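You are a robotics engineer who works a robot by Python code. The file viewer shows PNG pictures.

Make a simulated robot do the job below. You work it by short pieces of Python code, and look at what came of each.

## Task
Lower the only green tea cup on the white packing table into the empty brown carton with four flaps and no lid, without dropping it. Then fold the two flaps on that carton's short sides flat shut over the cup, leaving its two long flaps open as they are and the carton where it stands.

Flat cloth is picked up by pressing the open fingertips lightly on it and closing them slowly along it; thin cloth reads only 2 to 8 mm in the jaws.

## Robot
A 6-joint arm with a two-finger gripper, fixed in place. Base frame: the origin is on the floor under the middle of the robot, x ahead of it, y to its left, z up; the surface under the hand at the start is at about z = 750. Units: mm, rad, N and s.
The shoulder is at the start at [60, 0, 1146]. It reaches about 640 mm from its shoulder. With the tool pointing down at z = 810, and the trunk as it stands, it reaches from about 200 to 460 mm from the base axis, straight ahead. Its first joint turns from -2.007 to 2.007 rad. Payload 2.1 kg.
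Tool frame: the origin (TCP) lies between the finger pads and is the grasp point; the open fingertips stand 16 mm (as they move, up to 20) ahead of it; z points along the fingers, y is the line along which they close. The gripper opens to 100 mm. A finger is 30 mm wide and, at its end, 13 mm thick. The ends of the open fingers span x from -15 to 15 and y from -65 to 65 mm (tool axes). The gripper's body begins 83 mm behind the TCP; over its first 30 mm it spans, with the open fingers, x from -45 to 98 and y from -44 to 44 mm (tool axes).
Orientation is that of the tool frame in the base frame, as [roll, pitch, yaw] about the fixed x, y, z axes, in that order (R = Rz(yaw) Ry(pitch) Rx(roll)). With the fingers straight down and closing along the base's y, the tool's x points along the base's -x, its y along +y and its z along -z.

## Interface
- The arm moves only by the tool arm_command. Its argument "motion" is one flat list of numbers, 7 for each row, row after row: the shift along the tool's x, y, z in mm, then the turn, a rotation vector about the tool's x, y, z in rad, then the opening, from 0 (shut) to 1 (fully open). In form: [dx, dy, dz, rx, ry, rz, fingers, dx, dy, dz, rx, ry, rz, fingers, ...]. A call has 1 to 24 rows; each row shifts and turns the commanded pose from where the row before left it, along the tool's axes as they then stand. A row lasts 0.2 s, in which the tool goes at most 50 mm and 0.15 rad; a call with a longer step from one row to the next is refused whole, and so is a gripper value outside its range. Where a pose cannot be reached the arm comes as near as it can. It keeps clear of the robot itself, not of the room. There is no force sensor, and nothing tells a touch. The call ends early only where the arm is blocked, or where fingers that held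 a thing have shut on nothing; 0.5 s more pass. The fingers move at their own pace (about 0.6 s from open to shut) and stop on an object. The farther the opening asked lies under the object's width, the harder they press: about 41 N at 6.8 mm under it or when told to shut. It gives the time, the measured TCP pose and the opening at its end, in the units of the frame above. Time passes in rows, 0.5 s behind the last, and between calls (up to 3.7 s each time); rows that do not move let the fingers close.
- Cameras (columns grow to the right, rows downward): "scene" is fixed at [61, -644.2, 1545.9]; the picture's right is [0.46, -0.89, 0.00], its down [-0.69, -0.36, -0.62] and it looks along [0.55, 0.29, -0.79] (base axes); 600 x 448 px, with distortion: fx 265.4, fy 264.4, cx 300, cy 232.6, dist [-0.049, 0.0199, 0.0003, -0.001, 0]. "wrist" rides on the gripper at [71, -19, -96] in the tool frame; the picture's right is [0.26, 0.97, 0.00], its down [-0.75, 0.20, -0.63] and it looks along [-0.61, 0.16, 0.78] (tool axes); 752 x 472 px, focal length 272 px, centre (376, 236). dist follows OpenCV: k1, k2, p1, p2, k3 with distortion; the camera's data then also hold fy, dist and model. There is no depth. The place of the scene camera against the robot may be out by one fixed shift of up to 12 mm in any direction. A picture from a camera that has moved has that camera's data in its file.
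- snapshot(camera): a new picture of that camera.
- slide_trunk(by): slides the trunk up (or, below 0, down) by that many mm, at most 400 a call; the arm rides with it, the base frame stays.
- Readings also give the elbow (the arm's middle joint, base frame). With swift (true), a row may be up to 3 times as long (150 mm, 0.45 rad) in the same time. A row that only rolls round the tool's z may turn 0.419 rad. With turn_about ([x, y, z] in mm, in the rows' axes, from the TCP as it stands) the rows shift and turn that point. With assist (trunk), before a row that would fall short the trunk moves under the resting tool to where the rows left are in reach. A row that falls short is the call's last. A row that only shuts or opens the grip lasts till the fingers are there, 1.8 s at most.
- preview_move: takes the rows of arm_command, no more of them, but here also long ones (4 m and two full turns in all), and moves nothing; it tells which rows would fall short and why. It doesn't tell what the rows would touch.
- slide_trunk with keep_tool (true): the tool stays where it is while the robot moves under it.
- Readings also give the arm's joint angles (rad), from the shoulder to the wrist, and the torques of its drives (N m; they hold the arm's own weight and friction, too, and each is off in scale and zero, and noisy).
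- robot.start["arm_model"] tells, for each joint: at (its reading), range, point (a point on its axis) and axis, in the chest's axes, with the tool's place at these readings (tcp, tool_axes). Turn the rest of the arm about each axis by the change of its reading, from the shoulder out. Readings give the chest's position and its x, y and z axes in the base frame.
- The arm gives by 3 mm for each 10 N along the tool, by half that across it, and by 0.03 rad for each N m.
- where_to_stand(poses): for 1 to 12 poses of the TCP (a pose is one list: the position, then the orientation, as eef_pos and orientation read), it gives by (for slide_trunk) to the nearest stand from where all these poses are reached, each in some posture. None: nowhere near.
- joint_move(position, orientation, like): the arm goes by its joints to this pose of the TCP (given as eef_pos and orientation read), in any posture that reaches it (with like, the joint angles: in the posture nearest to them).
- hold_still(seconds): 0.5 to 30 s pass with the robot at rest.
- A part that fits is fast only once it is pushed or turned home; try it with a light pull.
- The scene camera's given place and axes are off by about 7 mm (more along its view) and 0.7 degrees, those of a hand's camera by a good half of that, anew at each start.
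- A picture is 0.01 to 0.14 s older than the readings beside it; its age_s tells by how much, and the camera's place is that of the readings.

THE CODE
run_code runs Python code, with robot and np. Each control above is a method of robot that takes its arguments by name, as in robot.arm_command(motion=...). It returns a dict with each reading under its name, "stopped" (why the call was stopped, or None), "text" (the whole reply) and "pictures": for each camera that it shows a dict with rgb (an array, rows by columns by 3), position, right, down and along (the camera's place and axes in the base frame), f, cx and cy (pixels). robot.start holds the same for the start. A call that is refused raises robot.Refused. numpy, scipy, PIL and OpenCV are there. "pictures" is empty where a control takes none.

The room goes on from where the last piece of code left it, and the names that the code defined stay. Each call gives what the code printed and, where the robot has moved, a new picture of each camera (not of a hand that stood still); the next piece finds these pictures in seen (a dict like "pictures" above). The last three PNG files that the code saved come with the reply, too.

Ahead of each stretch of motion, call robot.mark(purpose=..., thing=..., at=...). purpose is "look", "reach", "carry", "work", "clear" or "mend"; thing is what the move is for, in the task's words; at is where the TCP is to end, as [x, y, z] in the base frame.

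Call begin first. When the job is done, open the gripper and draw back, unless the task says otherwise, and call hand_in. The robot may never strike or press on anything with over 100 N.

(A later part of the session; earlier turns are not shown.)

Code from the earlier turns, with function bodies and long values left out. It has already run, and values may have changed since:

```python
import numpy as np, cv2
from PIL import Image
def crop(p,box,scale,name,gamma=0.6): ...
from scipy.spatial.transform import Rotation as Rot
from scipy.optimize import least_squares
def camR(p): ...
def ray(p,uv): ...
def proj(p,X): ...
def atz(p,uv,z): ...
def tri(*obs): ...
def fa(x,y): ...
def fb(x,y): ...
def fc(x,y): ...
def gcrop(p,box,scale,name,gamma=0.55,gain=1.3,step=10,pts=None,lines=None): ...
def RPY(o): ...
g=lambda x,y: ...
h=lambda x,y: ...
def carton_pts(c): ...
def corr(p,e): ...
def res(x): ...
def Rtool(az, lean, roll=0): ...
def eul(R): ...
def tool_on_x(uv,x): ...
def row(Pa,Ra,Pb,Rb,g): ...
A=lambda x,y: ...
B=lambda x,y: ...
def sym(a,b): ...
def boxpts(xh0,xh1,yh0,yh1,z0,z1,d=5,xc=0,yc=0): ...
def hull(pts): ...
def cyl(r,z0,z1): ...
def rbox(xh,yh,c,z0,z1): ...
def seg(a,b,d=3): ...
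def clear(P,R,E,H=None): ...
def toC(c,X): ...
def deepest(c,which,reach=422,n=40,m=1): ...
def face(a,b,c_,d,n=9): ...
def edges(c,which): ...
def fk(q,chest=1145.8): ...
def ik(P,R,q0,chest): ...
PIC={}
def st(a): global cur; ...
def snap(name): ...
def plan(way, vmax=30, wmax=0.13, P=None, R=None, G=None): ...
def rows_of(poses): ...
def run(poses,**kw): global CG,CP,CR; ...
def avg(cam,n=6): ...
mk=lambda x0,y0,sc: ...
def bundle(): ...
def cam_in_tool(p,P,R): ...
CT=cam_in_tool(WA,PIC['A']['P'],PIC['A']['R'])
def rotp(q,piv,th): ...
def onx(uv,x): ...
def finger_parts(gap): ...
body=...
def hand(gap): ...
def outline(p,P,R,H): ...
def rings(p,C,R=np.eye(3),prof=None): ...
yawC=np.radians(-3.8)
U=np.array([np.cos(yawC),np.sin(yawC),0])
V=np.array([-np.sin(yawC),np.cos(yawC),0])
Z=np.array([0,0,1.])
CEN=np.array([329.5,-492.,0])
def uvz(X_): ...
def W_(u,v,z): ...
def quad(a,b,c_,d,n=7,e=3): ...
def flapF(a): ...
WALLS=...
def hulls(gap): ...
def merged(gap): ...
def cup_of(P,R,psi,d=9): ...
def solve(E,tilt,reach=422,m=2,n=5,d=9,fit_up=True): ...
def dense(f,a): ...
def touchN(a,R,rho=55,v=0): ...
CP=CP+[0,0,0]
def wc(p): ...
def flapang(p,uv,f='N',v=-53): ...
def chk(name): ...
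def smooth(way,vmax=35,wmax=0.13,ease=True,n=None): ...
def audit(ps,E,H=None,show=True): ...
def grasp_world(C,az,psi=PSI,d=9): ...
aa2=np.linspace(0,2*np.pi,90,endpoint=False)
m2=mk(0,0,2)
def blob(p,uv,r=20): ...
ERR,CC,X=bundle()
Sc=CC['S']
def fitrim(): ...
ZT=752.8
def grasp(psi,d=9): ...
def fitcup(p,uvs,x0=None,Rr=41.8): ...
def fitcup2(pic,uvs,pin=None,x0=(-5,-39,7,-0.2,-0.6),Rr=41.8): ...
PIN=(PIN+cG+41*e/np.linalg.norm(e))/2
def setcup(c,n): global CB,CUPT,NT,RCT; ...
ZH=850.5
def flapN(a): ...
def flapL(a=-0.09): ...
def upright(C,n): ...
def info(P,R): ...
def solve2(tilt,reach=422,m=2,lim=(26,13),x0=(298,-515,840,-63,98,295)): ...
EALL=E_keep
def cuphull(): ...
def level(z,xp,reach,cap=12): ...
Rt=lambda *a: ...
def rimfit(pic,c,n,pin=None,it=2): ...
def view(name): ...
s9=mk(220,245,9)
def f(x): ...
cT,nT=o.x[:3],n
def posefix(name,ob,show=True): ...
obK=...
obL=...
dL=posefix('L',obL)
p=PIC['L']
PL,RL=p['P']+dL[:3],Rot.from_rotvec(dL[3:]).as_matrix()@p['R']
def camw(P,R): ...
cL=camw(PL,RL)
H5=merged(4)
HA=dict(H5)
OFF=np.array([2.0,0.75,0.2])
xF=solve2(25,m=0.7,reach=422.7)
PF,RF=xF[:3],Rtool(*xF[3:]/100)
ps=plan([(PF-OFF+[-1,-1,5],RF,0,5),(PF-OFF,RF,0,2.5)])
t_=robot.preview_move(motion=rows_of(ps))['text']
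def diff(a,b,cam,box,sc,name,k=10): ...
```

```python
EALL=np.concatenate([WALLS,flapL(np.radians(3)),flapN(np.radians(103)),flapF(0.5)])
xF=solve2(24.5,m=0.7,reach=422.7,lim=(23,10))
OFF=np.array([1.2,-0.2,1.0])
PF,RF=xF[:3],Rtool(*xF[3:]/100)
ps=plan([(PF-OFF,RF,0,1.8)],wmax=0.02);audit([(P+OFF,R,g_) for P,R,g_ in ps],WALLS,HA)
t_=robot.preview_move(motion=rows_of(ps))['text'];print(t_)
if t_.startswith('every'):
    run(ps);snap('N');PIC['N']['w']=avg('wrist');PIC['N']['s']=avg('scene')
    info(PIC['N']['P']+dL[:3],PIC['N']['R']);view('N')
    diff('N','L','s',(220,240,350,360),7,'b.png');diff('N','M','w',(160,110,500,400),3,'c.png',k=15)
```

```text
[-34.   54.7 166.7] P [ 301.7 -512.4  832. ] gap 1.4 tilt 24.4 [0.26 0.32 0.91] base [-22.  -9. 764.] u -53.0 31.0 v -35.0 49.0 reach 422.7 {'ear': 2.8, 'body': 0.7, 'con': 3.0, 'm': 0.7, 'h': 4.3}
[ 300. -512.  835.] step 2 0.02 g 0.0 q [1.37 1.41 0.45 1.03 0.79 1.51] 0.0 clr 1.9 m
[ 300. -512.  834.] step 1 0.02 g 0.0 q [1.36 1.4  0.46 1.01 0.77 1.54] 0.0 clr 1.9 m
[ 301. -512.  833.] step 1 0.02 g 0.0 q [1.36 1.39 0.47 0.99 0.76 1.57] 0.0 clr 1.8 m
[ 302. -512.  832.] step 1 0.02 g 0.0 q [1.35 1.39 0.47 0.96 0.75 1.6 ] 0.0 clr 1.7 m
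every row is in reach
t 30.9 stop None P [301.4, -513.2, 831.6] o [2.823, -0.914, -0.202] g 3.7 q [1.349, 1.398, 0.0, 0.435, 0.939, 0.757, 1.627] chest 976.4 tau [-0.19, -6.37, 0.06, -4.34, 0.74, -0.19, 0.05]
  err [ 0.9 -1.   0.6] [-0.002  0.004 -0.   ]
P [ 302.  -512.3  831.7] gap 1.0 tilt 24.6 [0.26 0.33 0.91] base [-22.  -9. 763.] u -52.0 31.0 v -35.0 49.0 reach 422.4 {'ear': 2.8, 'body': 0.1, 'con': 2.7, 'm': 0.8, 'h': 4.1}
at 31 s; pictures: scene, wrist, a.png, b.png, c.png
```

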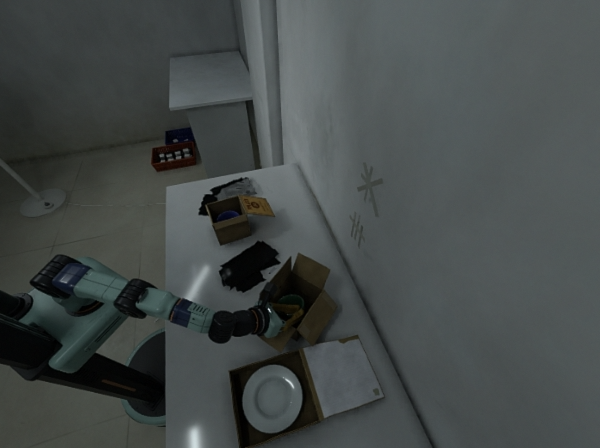

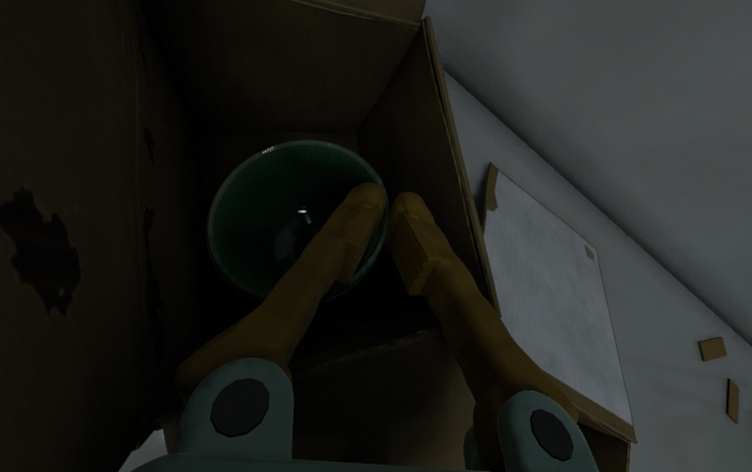

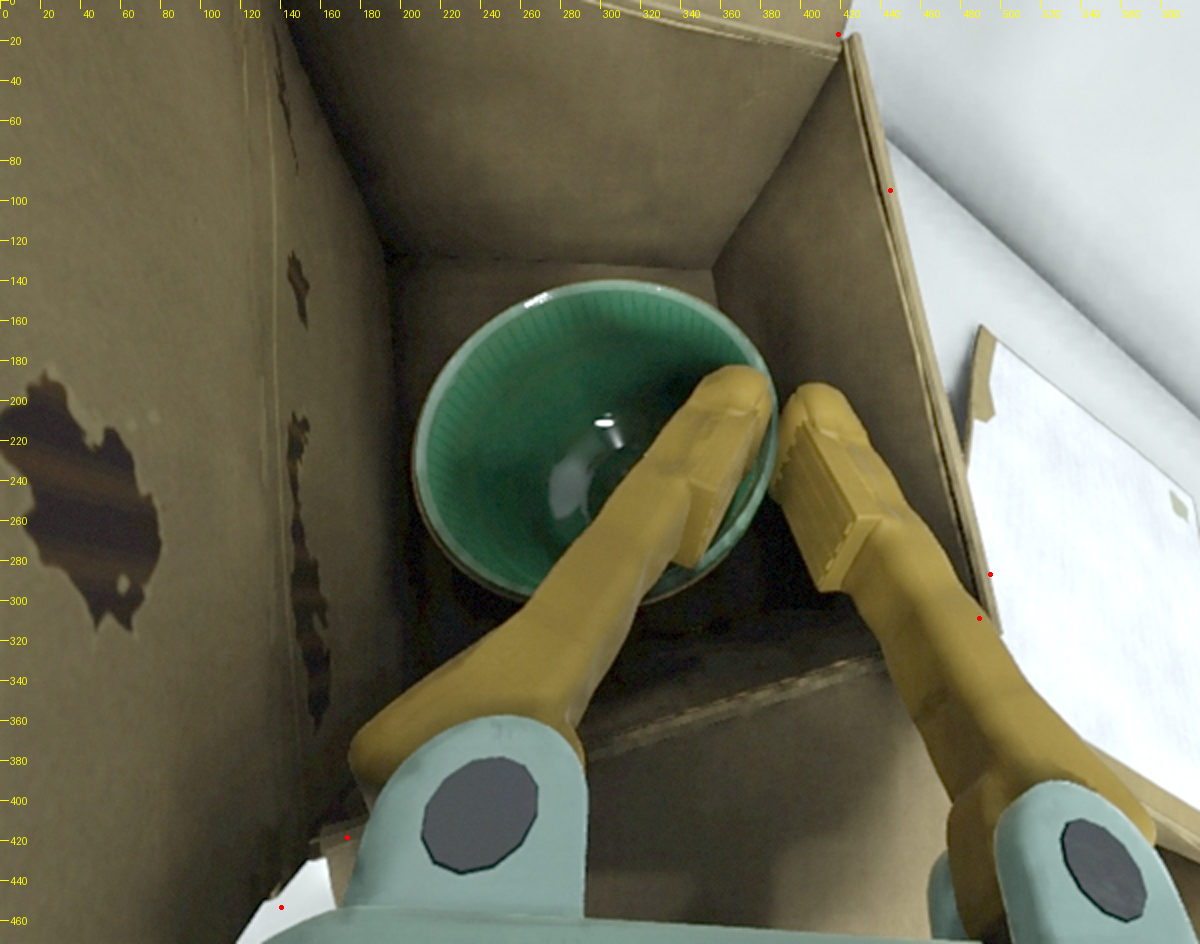

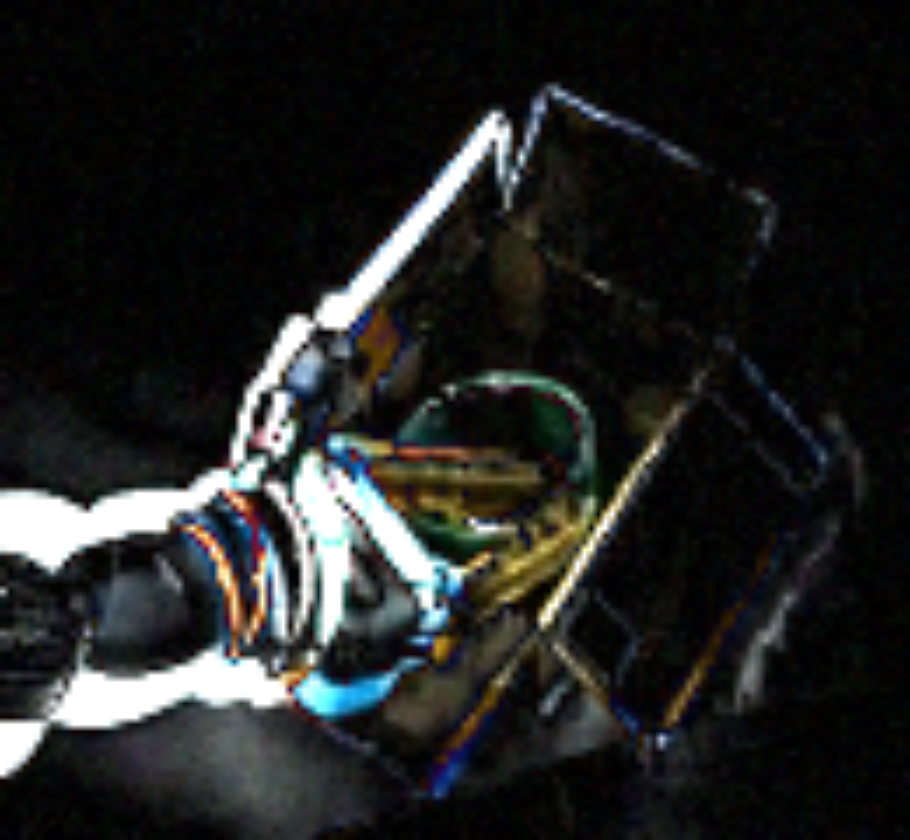

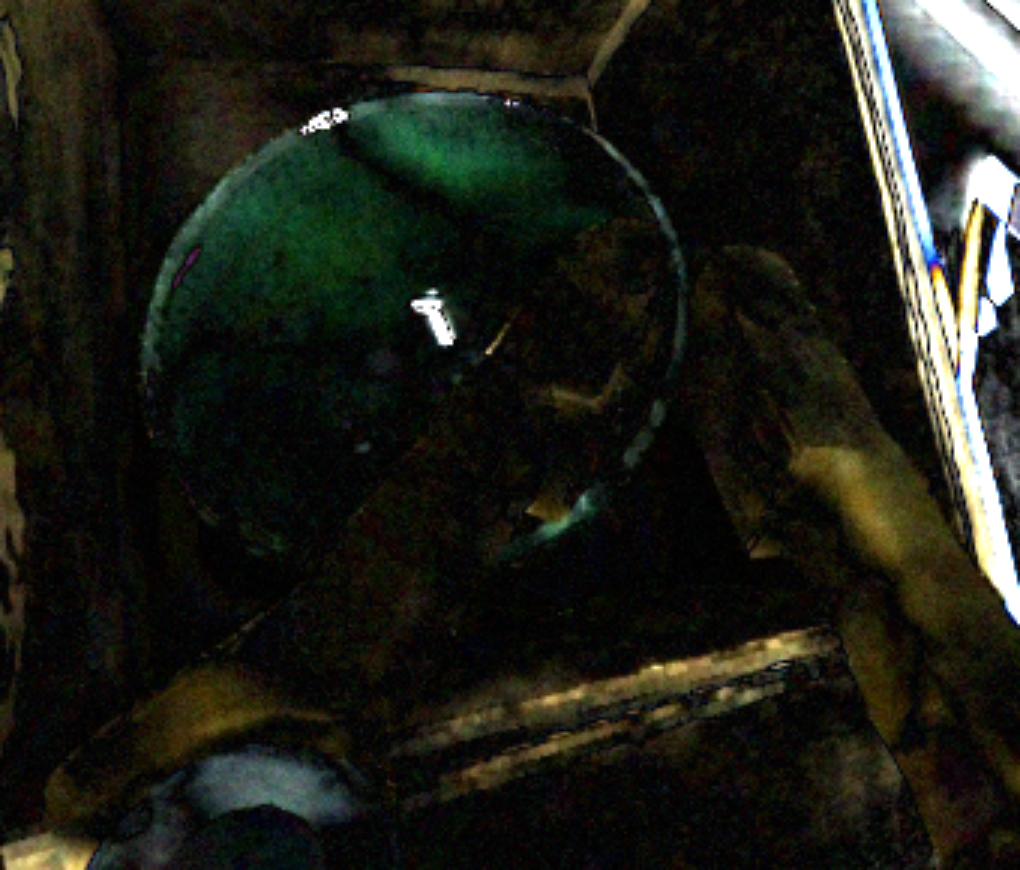

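```python
EALL=np.concatenate([WALLS,flapL(np.radians(8)),flapN(np.radians(105)),flapF(0.5)])
xF=solve2(24.5,m=0.2,reach=422.7,lim=(23,10))
OFF=np.array([1.5,-0.1,0.7])
PF,RF=xF[:3],Rtool(*xF[3:]/100)
ps=plan([(PF-OFF,RF,0,1.8)],wmax=0.02);audit([(P+OFF,R,g_) for P,R,g_ in ps],WALLS,HA)
t_=robot.preview_move(motion=rows_of(ps))['text'];print(t_)
if t_.startswith('every') and np.linalg.norm(PF-OFF-CP)<7:
    run(ps);snap('O');PIC['O']['w']=avg('wrist');PIC['O']['s']=avg('scene')
    info(PIC['O']['P']+dL[:3],PIC['O']['R']);view('O')
    diff('O','L','s',(220,240,350,360),7,'b.png',k=4);diff('O','N','w',(160,110,500,400),3,'c.png',k=15)
```

```text
[-35.   53.5 166.7] P [ 305.  -511.8  827.6] gap -2.9 tilt 24.5 [0.28 0.31 0.91] base [-20.  -7. 759.] u -49.0 34.0 v -34.0 50.0 reach 422.7 {'ear': 2.2, 'body': 0.2, 'con': 0.2, 'm': 0.1, 'h': 3.1}
[ 303. -512.  830.] step 3 0.01 g 0.0 q [1.34 1.39 0.47 0.95 0.74 1.61] 0.0 clr 1.3 m
[ 304. -512.  829.] step 2 0.01 g 0.0 q [1.34 1.39 0.47 0.94 0.73 1.63] 0.0 clr 1.2 m
[ 305. -512.  828.] step 2 0.01 g 0.0 q [1.33 1.39 0.47 0.93 0.73 1.65] 0.0 clr 0.9 m
every row is in reach
t 31.8 stop None P [300.9, -513.0, 831.3] o [2.837, -0.91, -0.233] g 3.7 q [1.34, 1.407, 0.0, 0.417, 0.909, 0.75, 1.676] chest 974.5 tau [-1.43, -2.75, 0.05, -0.73, -0.2, 0.87, 0.0]
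  err [-2.6 -1.3  4.4] [-0.005 -0.011 -0.003]
P [ 301.5 -512.1  831.4] gap 0.9 tilt 24.3 [0.27 0.31 0.91] base [-22.  -8. 763.] u -52.0 31.0 v -35.0 49.0 reach 420.9 {'ear': 3.4, 'body': 2.4, 'con': 4.1, 'm': 0.1, 'h': 4.3}
at 32 s; pictures: scene, wrist, a.png, b.png, c.png
```

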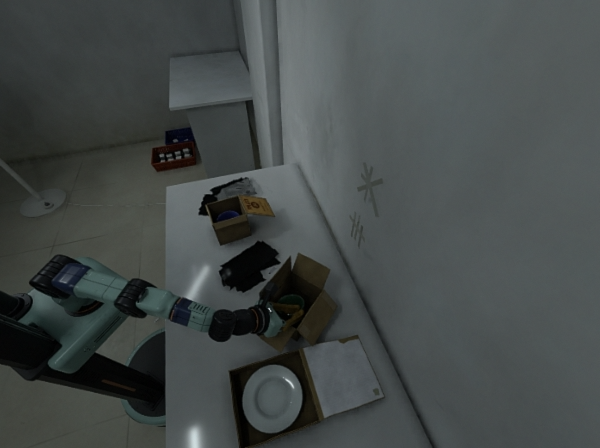

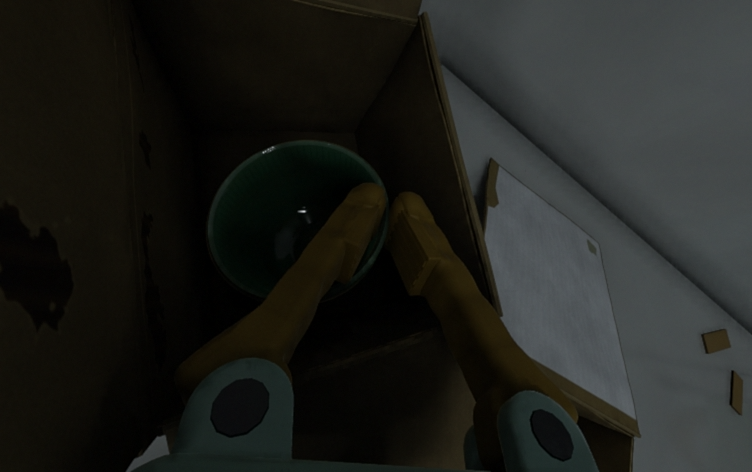

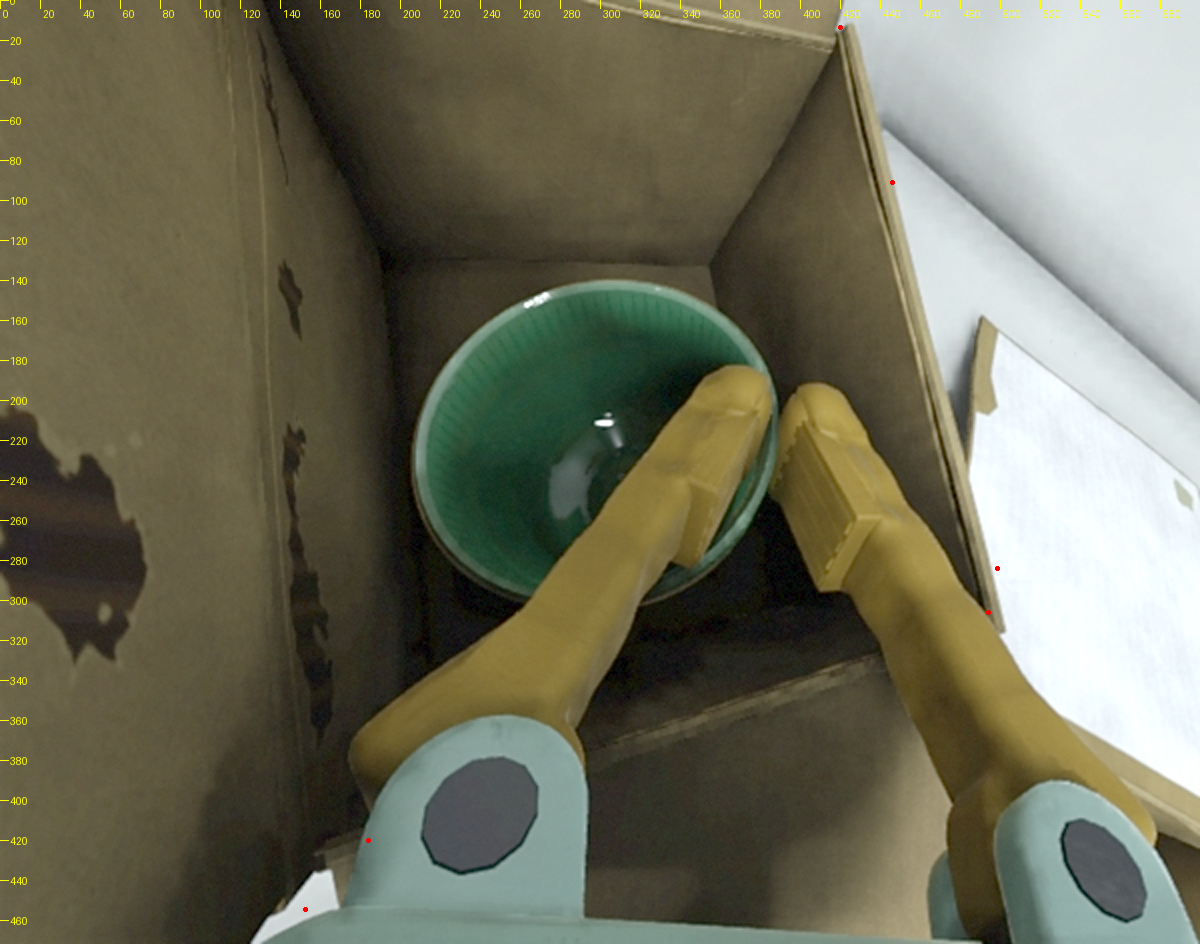

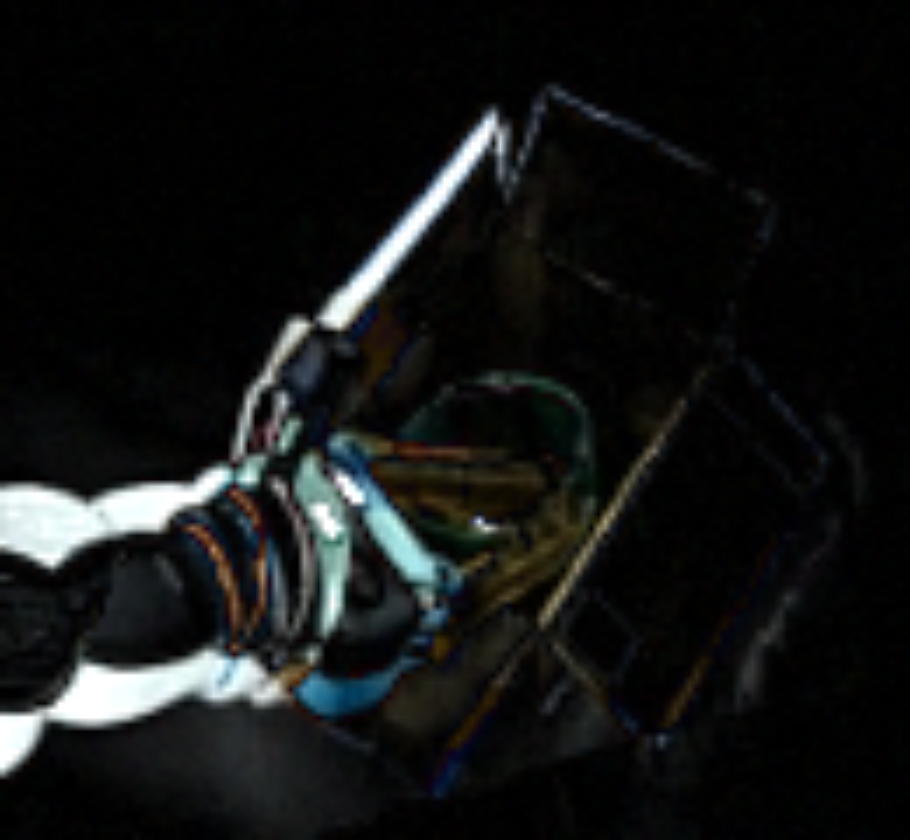

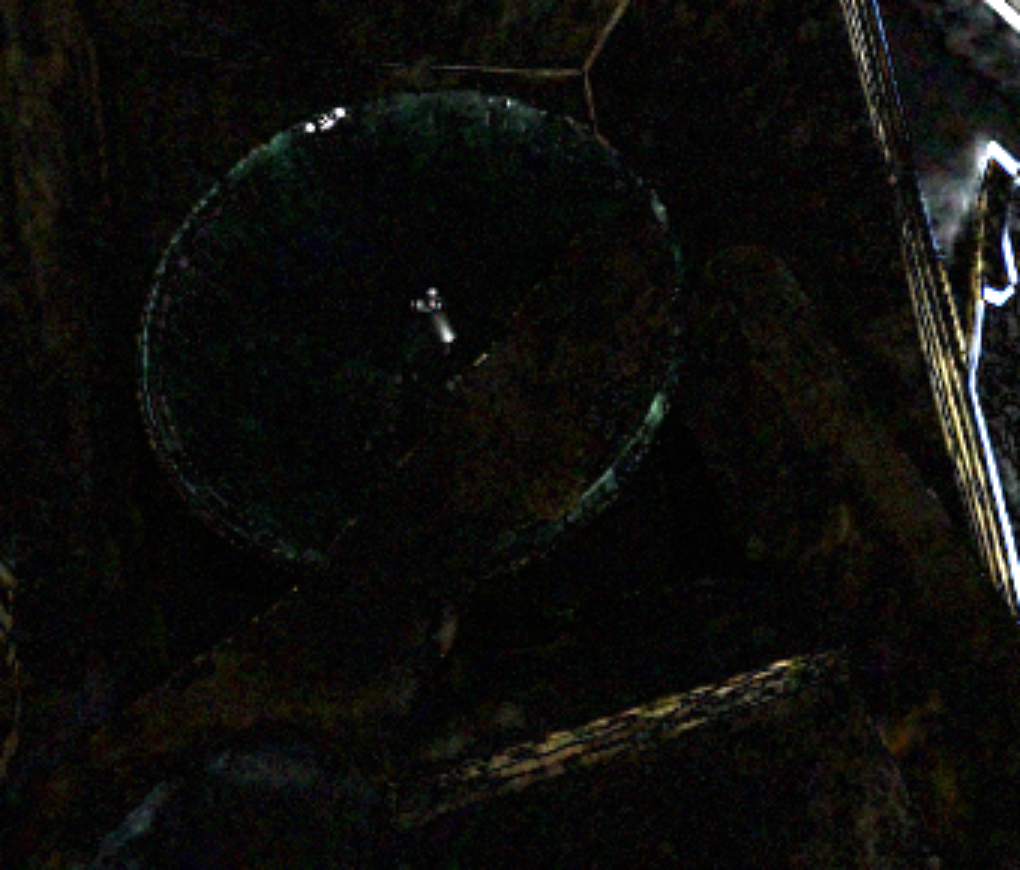

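```python
PO,RO=PIC['O']['P']+dL[:3],PIC['O']['R']
for gp in (4,12,18,24,30):
    H_=hulls(gp);cl=clear(PO,RO,EALL,H_);print(gp,{k:round(float(v),1) for k,v in zip(H_,cl) if v<6}, 'lowest outer',(PO+hand(gp)['t+']@RO.T)[:,2].min().round(1),'inner',(PO+hand(gp)['t-']@RO.T)[:,2].min().round(1))
n=RO@NT;C=PO+RO@CB;h_=n*[1,1,0];h_/=np.linalg.norm(h_);ax=np.cross(Z,h_);tl=np.arccos(n[2]);piv=C+18*(np.cos(tl)*h_-np.sin(tl)*Z);piv[2]=ZT+2
RIM=np.concatenate([np.stack([r*np.cos(aa2),r*np.sin(aa2),0*aa2+hh],1) for hh,r in [(54,41.7),(55,40.4),(54,39),(48,41),(48,38),(42,40)]])
for t in (24,20,16,12,8,4,0):
    Rr=Rot.from_rotvec(ax*np.radians(t)).as_matrix();Q=piv+(RIM-18*h_)@Rr.T;q=uvz(Q)
    print(t,'u',q[:,0].min().round(),'v',q[:,1].min().round(),[ (gp,dz,float(clear(PO+[0,0,dz],RO,Q,hulls(gp)).min().round(1))) for gp,dz in ((12,1),(20,2),(28,3),(28,8),(28,14))])
```

```text
4 {'m+': 0.1, 'h-': 4.6, 'ear': 3.4, 'body': 2.4, 'con': 4.1} lowest outer 815.0 inner 811.3
12 {'m+': 0.0, 'h-': 4.5, 'ear': 3.4, 'body': 2.4, 'con': 4.1} lowest outer 815.3 inner 810.0
18 {'m+': -0.2, 'h-': 4.2, 'ear': 3.4, 'body': 2.4, 'con': 4.1} lowest outer 815.5 inner 809.0
24 {'t+': 4.1, 'm+': -0.2, 'h-': 4.2, 'ear': 3.4, 'body': 2.4, 'con': 4.1} lowest outer 815.9 inner 808.2
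30 {'t+': 2.1, 'p+': 5.1, 'm+': -0.5, 'h-': 4.1, 'ear': 3.4, 'body': 2.4, 'con': 4.1} lowest outer 816.2 inner 807.4
24 u -51.0 v -32.0 [(12, 1, 3.5), (20, 2, 6.3), (28, 3, 8.0), (28, 8, 9.1), (28, 14, 9.4)]
20 u -53.0 v -35.0 [(12, 1, -0.2), (20, 2, 3.5), (28, 3, 7.8), (28, 8, 8.6), (28, 14, 9.8)]
16 u -56.0 v -38.0 [(12, 1, -3.8), (20, 2, 0.0), (28, 3, 3.8), (28, 8, 4.9), (28, 14, 9.5)]
12 u -58.0 v -41.0 [(12, 1, -3.8), (20, 2, -1.5), (28, 3, 1.3), (28, 8, 5.2), (28, 14, 10.0)]
8 u -60.0 v -45.0 [(12, 1, 0.1), (20, 2, 0.6), (28, 3, 2.4), (28, 8, 7.1), (28, 14, 13.0)]
4 u -63.0 v -48.0 [(12, 1, 4.9), (20, 2, 4.1), (28, 3, 5.6), (28, 8, 10.6), (28, 14, 16.6)]
0 u -65.0 v -51.0 [(12, 1, 9.6), (20, 2, 8.4), (28, 3, 9.3), (28, 8, 14.2), (28, 14, 20.1)]
at 32 s; pictures: none, as the robot has not moved
```

```python
Pc=PIC['O']['P']+[-0.5,0.7,0];Rc_=PIC['O']['R']
robot.mark(purpose='clear',thing='green tea cup',at=(Pc+[0,0,2]).round().tolist())
ps=[(Pc,Rc_,0),(Pc+[0,0,0.2],Rc_,0.125),(Pc+[0,0,0.4],Rc_,0.125),(Pc+[0,0,0.6],Rc_,0.16),(Pc+[0,0,1],Rc_,0.195),(Pc+[0,0,1.5],Rc_,0.23),(Pc+[0,0,2],Rc_,0.265)]
run(ps);snap('P');PIC['P']['w']=avg('wrist');PIC['P']['s']=avg('scene');view('P')
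diff('P','L','s',(220,240,350,360),7,'c.png',k=4)
```

```text
t 33.9 stop None P [299.4, -514.2, 834.0] o [2.841, -0.906, -0.234] g 25.8 q [1.344, 1.367, 0.0, 0.48, 0.934, 0.74, 1.642] chest 974.3 tau [0.11, -6.59, -0.02, -4.3, 0.56, -0.29, 0.08]
  err [-1.  -1.9  0.7] [0.003 0.003 0.002]
at 34 s; pictures: scene, wrist, a.png, b.png, c.png
```

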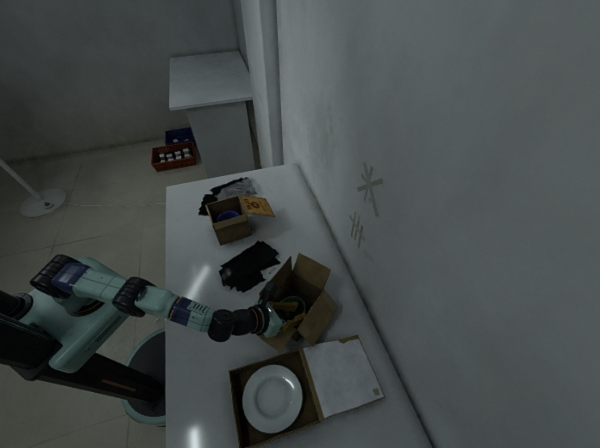

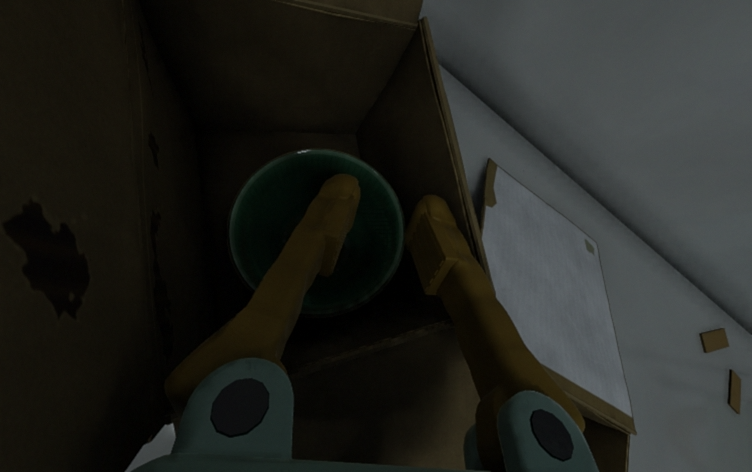

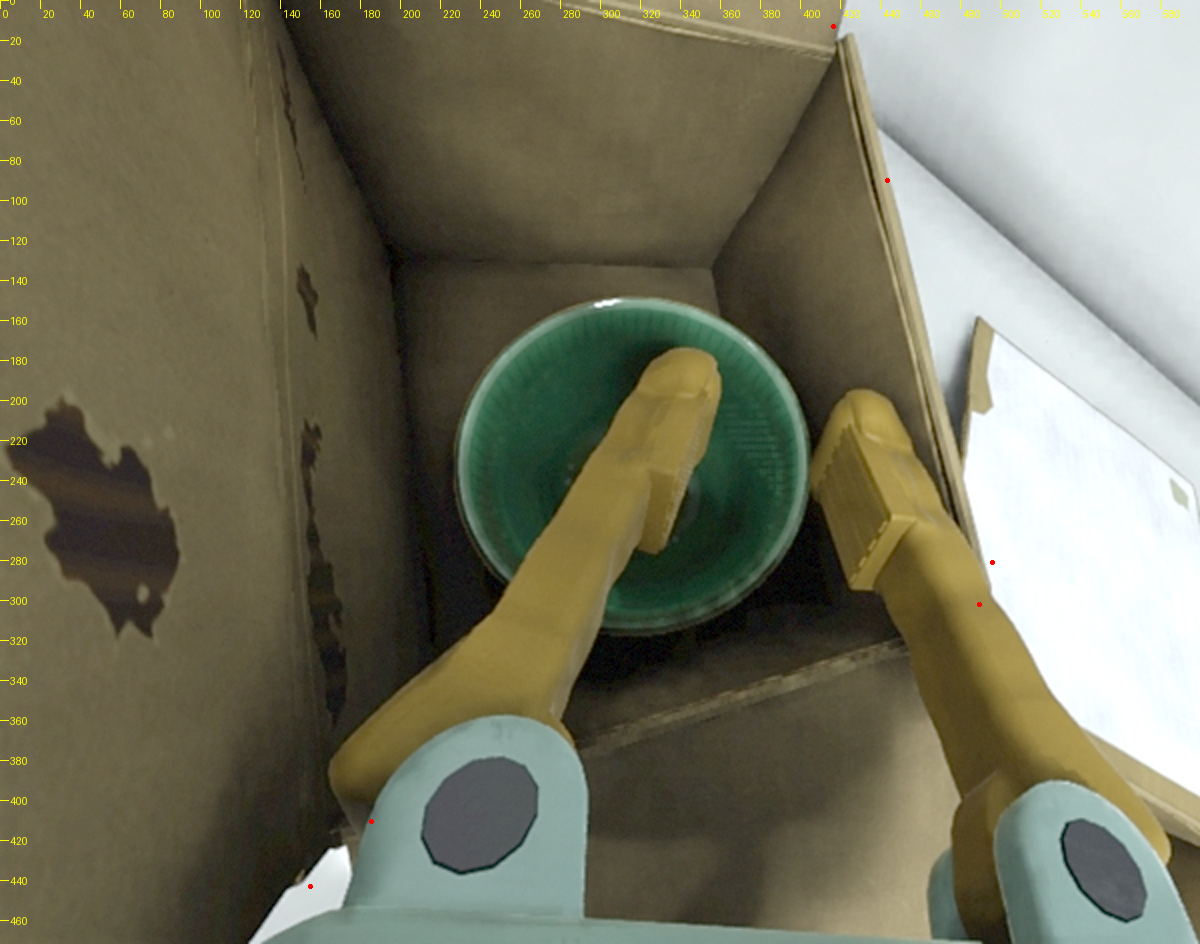

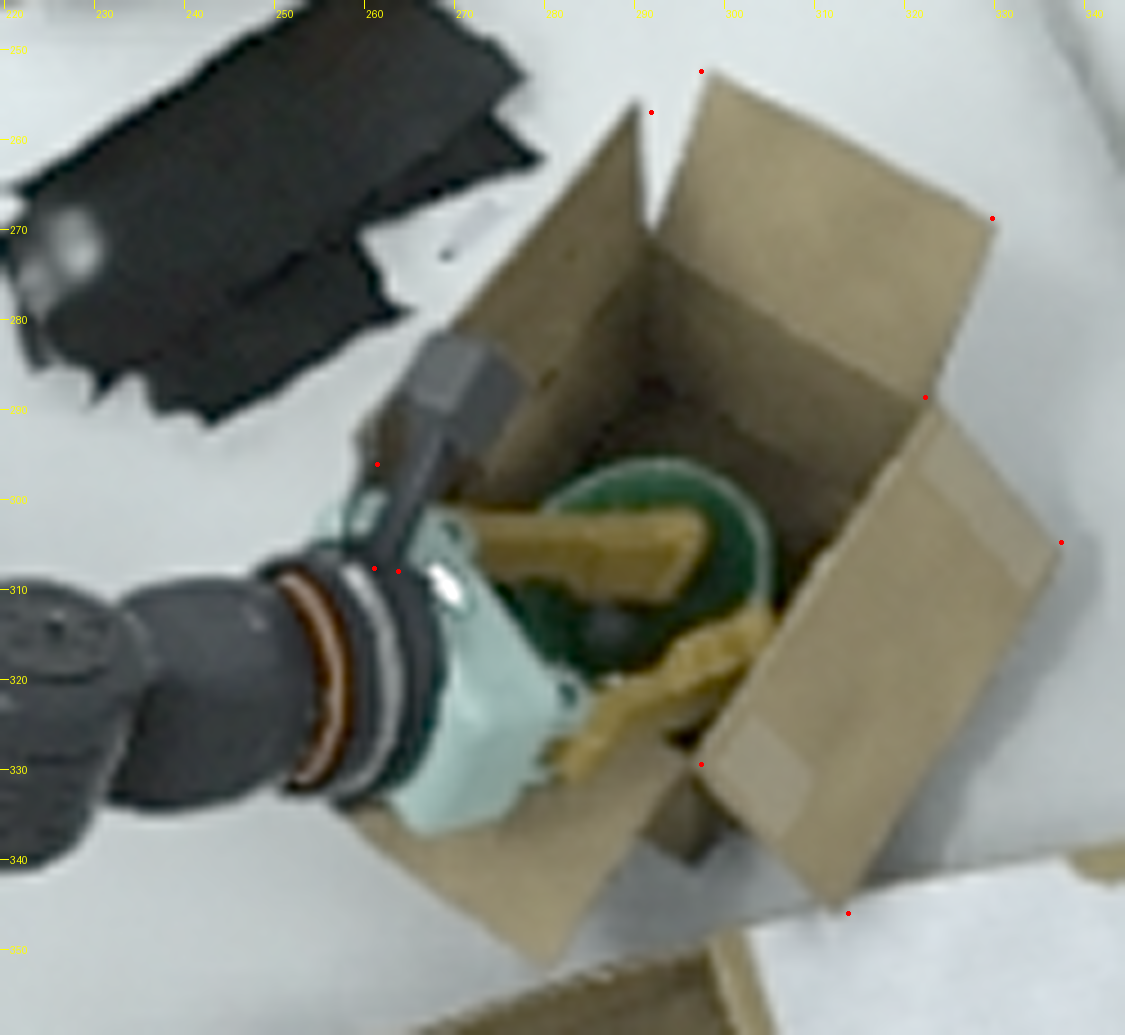

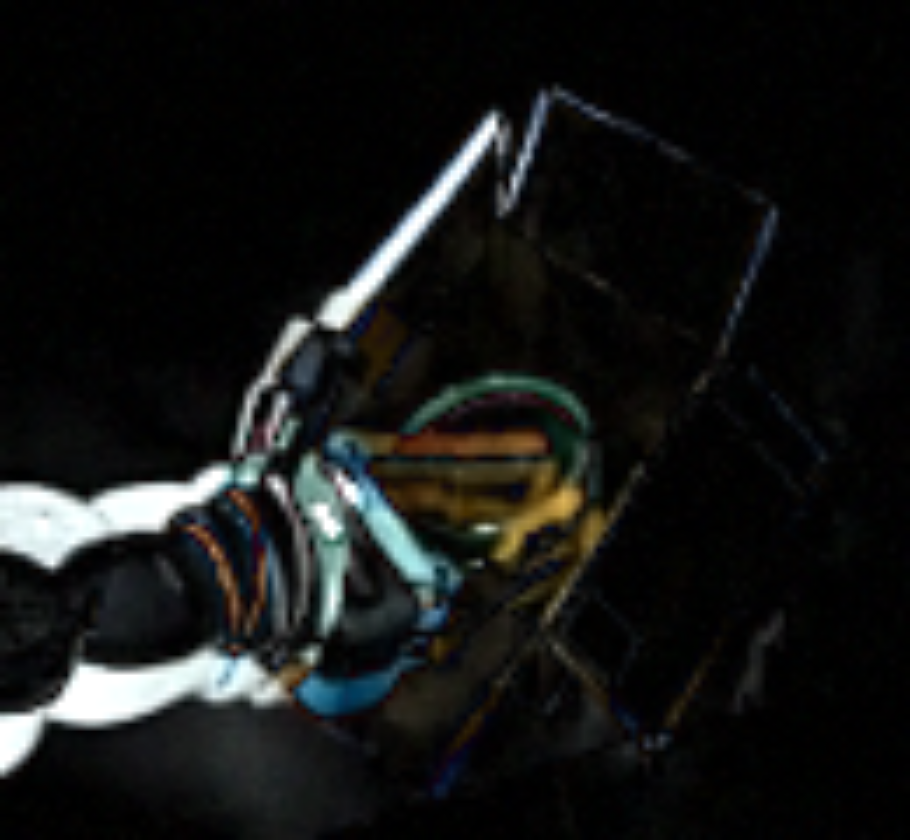

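```python
p=PIC['P'];cP=camw(p['P']+dL[:3],Rot.from_rotvec(dL[3:]).as_matrix()@p['R'])
c,n,r=fitcup(cP,[m2(*q) for q in [(632,296),(540,322),(478,385),(453,470),(470,545),(500,585),(630,636),(720,617),(785,555),(809,462),(785,375),(720,317)]],np.r_[305,-500,808,0,0.0])
print('cup rim',uvz(c).round(1),n.round(3),r.round(1))
XU={k:uvz(v)[0] for k,v in X.items()};CEN0=CEN.copy();yaw0=yawC
def refit(obs):
    def pt(k,x):
        q=XU[k].copy()
        if k in('lFL','lNL'):
            d=q[1:]-[55.5,854];a=x[3];q[1:]=[55.5+d[0]*np.cos(a)+d[1]*np.sin(a),854-d[0]*np.sin(a)+d[1]*np.cos(a)]
        return CEN0+[x[0],x[1],0]+Rot.from_euler('z',yaw0+x[2]).apply(q)
    o=least_squares(lambda x:np.concatenate([(proj(c,pt(k,x))[0]-uv)/sg for c,k,uv,sg in obs]),np.zeros(4),x_scale=[1,1,.01,.01],loss='soft_l1')
    print('shift',o.x[:2].round(1),'yaw, long flap change',np.degrees(o.x[2:]).round(1),o.fun.round(1));return o.x
sobs={'sFL':(709,66),'sFR':(1000,225),'lFR':(1065,546),'lNR':(836,912),'tNR':(694,765),'lFL':(641,92),'lNL':(352,428)}
dx=refit([(Sc,k,s9(*v),0.4) for k,v in sobs.items()]+[(cP,'hNL',m2(331,833),2),(cP,'wNL',m2(287,890),2)])
def setcarton(dx):
    global CEN,U,V,WALLS,AL
    CEN=CEN0+[dx[0],dx[1],0];y=yaw0+dx[2];U=np.array([np.cos(y),np.sin(y),0]);V=np.array([-np.sin(y),np.cos(y),0]);AL=-0.09+dx[3]
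    WALLS=np.concatenate([quad(W_(sg*69,56,849),W_(sg*69,-56,849),W_(sg*69,-56,760),W_(sg*69,56,760)) for sg in(-1,1)]+[quad(W_(-69,sg*56,854),W_(69,sg*56,854),W_(69,sg*56,760),W_(-69,sg*56,760)) for sg in(-1,1)])
setcarton(dx);print(np.degrees(AL))
```

```text
cup rim [[-24.8  -1.3 812.9]] [-0.352  0.206  0.913] [ 0.  -0.  -0.2  0.   0.3  0.  -0.8  0.4  0.1 -0.5  0.2  0. ]
shift [0.2 0.7] yaw, long flap change [-1.3  5.8] [-0.3  1.3 -1.3 -0.4 -1.2  1.   0.6  1.  -0.4 -0.4 -1.9  1.8 -0.2  3.7  1.2 -3.1 -4.2 -1.1]
0.6080433101288816
at 34 s; pictures: none, as the robot has not moved
```

```python
uvP=[m2(*q) for q in [(632,296),(540,322),(478,385),(453,470),(470,545),(500,585),(630,636),(720,617),(785,555),(809,462),(785,375),(720,317)]]
uvS=[s9(*q) for q in [(655,459),(600,470),(555,505),(720,478),(760,530),(769,580),(615,680)]]
def f(x,free=True):
    n=np.array([x[3]*free,x[4]*free,1.]);n/=np.linalg.norm(n);c=x[:3];r=[]
    for cam,L,Rr,sg in ((cP,uvP,41.8,0.4),(Sc,uvS,40.4,1)):
        for uv in L:
            o_,d=ray(cam,uv);Y=o_+d*((c-o_)@n)/(d@n);r.append((np.linalg.norm(Y-c)-Rr)/sg)
    return r
for fr in (True,False):
    o=least_squares(f,[305,-500,808,0,0],args=(fr,));print(uvz(o.x[:3]).round(1),o.x[3:],np.round(o.fun,1))
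    if fr: xfree=o.x
gcrop(p['w'],(200,120,470,380),4,'a.png',gain=4,step=20,lines=rings(cP,o.x[:3],prof=[(0,41.8)]))
gcrop(p['s'],(265,285,320,335),18,'b.png',gain=3,step=10,lines=rings(Sc,o.x[:3],prof=[(0,41.8),(-49,15)]))
```

```text
[[-18.5  -1.9 815. ]] [0.128 0.194] [-0.4 -1.7 -2.9 -1.4  0.3  0.6  0.1  1.6 -0.1 -2.3 -0.1 -0.1  4.3  3.3 -0.2  3.4  0.8  1.  -3.1]
[[-19.9  -4.5 815.5]] [0. 0.] [-3.  -4.7 -3.2  0.8  3.2  3.  -1.4 -1.5 -1.8 -0.2  3.7  0.8  1.9  0.6 -1.6  2.7  0.7 -0.6 -8.1]
at 34 s; pictures: a.png, b.png
```

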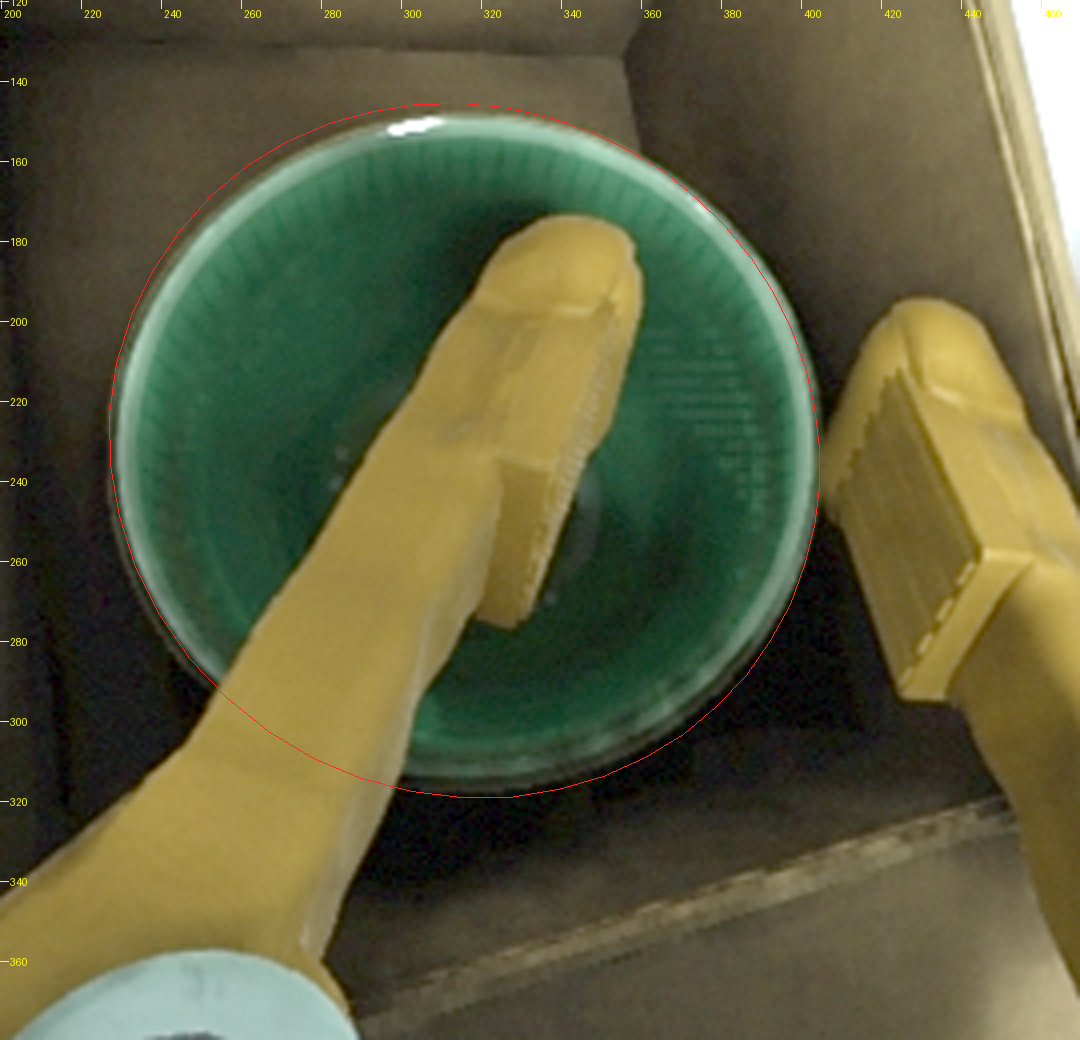

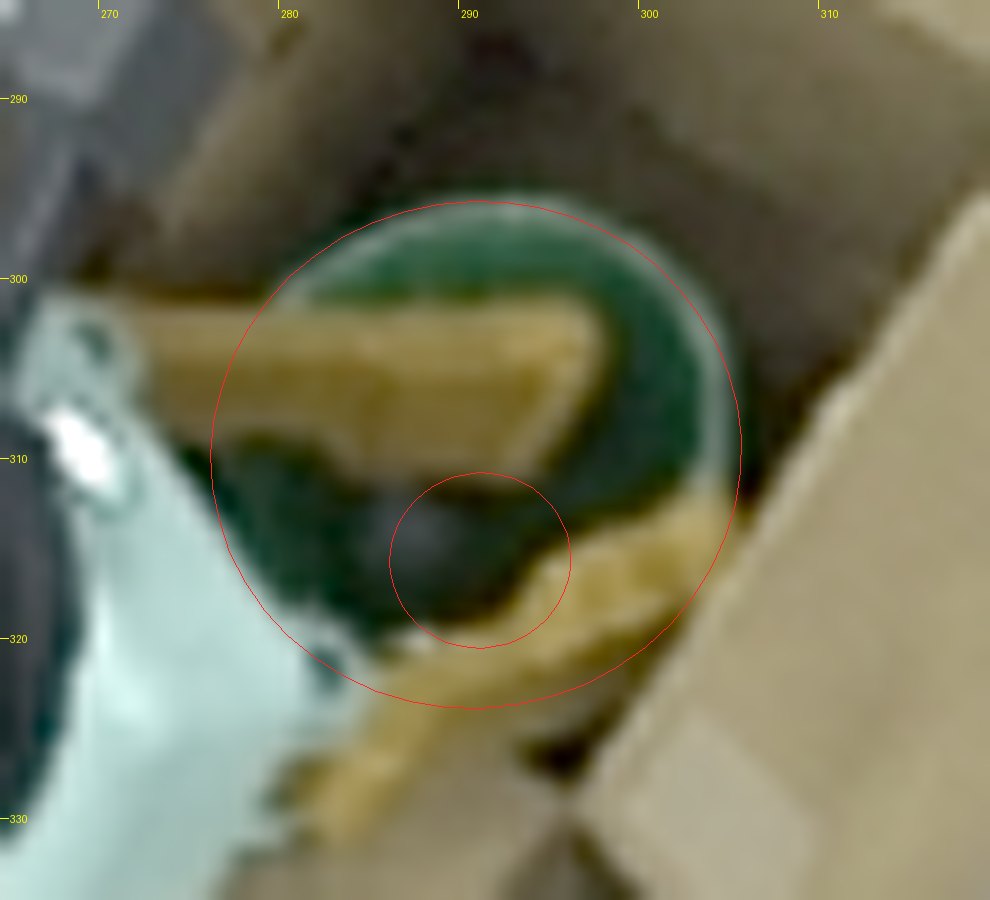

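```python
EALL=np.concatenate([WALLS,flapL(AL),flapN(np.radians(105)),flapF(0.5)])
P_=CP.copy()
ps=plan([(P_+[-1.5,-1.5,12],Rt(-34.6,55,167.5),0.265,2.5),([294,-516,875],Rt(-33.5,60,171),0.2,12),([292,-516,930],Rt(-35,64,173),0.0,20)])
audit([(P+[0.5,-0.5,0.5],R,g_) for P,R,g_ in ps],EALL)
t_=robot.preview_move(motion=rows_of(ps))['text'];print(t_)
```

```text
[ 301. -513.  836.] step 3 0.0 g 0.27 q [1.35 1.34 0.53 0.96 0.73 1.61] 0.0 clr 0.6 t+
[ 300. -513.  839.] step 2 0.0 g 0.27 q [1.35 1.34 0.52 0.96 0.73 1.62] 0.0 clr 1.4 t+
[ 300. -514.  841.] step 2 0.0 g 0.27 q [1.35 1.34 0.52 0.96 0.74 1.62] 0.0 clr 1.4 t+
[ 300. -514.  843.] step 2 0.0 g 0.27 q [1.35 1.34 0.51 0.96 0.75 1.63] 0.0 clr 0.5 t+
[ 299. -514.  846.] step 2 0.0 g 0.27 q [1.35 1.33 0.51 0.96 0.75 1.63] 0.0 clr -0.6 t+
[ 298. -515.  856.] step 10 0.03 g 0.24 q [1.37 1.3  0.56 1.02 0.75 1.59] 0.0 clr 0.0 t+
[ 296. -516.  866.] step 10 0.03 g 0.22 q [1.38 1.27 0.59 1.07 0.76 1.55] 0.0 clr 0.9 t+
[ 294. -516.  876.] step 10 0.03 g 0.2 q [1.39 1.24 0.62 1.12 0.77 1.53] 0.0 clr 7.0 t+
[ 294. -516.  894.] step 18 0.03 g 0.13 q [1.39 1.18 0.69 1.15 0.76 1.52] 0.0 clr 11.8 h-
[ 293. -516.  912.] step 18 0.03 g 0.07 q [1.4  1.13 0.73 1.17 0.76 1.52] 0.0 clr 12.0 h-
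[ 292. -516.  930.] step 18 0.03 g -0.0 q [1.4  1.08 0.76 1.19 0.76 1.54] 0.0 clr 14.1 h-
every row is in reach
at 34 s; pictures: scene, wrist
```

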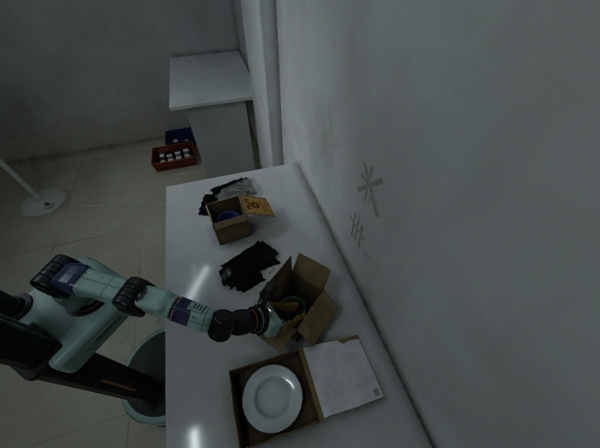

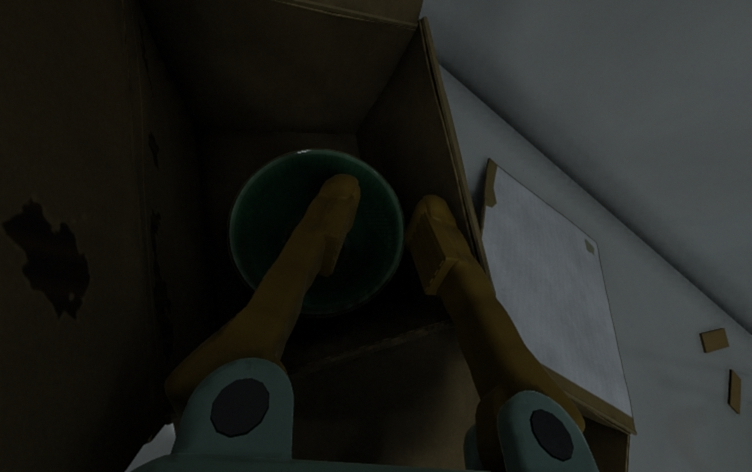

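```python
ps=plan([(P_+[-1.5,1.0,13],Rt(-34.3,55,167.5),0.265,2.7),([294,-511,875],Rt(-33,59.5,171),0.19,12),([294,-513,930],Rt(-35,64,173),0.0,20)])
audit([(P+[0.5,-0.5,0.5],R,g_) for P,R,g_ in ps],EALL)
robot.mark(purpose='clear',thing='green tea cup',at=[294,-513,930])
run(ps);snap('Q');PIC['Q']['w']=avg('wrist');PIC['Q']['s']=avg('scene');view('Q')
import os;os.remove('c.png')
```

```text
[ 301. -513.  836.] step 3 0.0 g 0.27 q [1.35 1.33 0.54 0.97 0.73 1.6 ] 0.0 clr 1.1 t+
[ 300. -512.  839.] step 3 0.0 g 0.27 q [1.35 1.33 0.55 0.97 0.73 1.6 ] 0.0 clr 1.6 body
[ 300. -512.  842.] step 3 0.0 g 0.27 q [1.35 1.32 0.56 0.98 0.73 1.59] 0.0 clr 2.1 body
[ 300. -512.  844.] step 3 0.0 g 0.27 q [1.35 1.31 0.57 0.98 0.74 1.59] 0.0 clr 1.8 t+
[ 299. -512.  847.] step 3 0.0 g 0.27 q [1.35 1.3  0.57 0.99 0.74 1.59] 0.0 clr 1.1 t+
[ 298. -512.  856.] step 10 0.03 g 0.24 q [1.37 1.26 0.62 1.04 0.74 1.55] 0.0 clr 3.2 t+
[ 296. -512.  866.] step 10 0.03 g 0.21 q [1.38 1.23 0.67 1.1  0.75 1.51] 0.0 clr 5.3 t+
[ 294. -512.  876.] step 10 0.03 g 0.19 q [1.39 1.2  0.7  1.14 0.76 1.48] 0.0 clr 7.6 body
[ 294. -512.  894.] step 18 0.03 g 0.13 q [1.39 1.15 0.75 1.17 0.75 1.48] 0.0 clr 8.0 h-
[ 294. -513.  912.] step 18 0.03 g 0.06 q [1.39 1.1  0.78 1.2  0.75 1.49] 0.0 clr 8.3 h-
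[ 294. -514.  930.] step 18 0.03 g -0.0 q [1.39 1.05 0.81 1.21 0.74 1.51] 0.0 clr 13.4 h-
t 36.5 stop None P [295.2, -514.6, 931.4] o [2.899, -1.096, -0.338] g 0.0 q [1.389, 1.063, 0.0, 0.785, 1.19, 0.745, 1.532] chest 974.3 tau [-0.18, -5.62, 0.08, -4.44, 0.71, 0.0, 0.01]
  err [ 1.2 -1.6  1.4] [0.003 0.005 0.002]
at 37 s; pictures: scene, wrist, a.png, b.png
```

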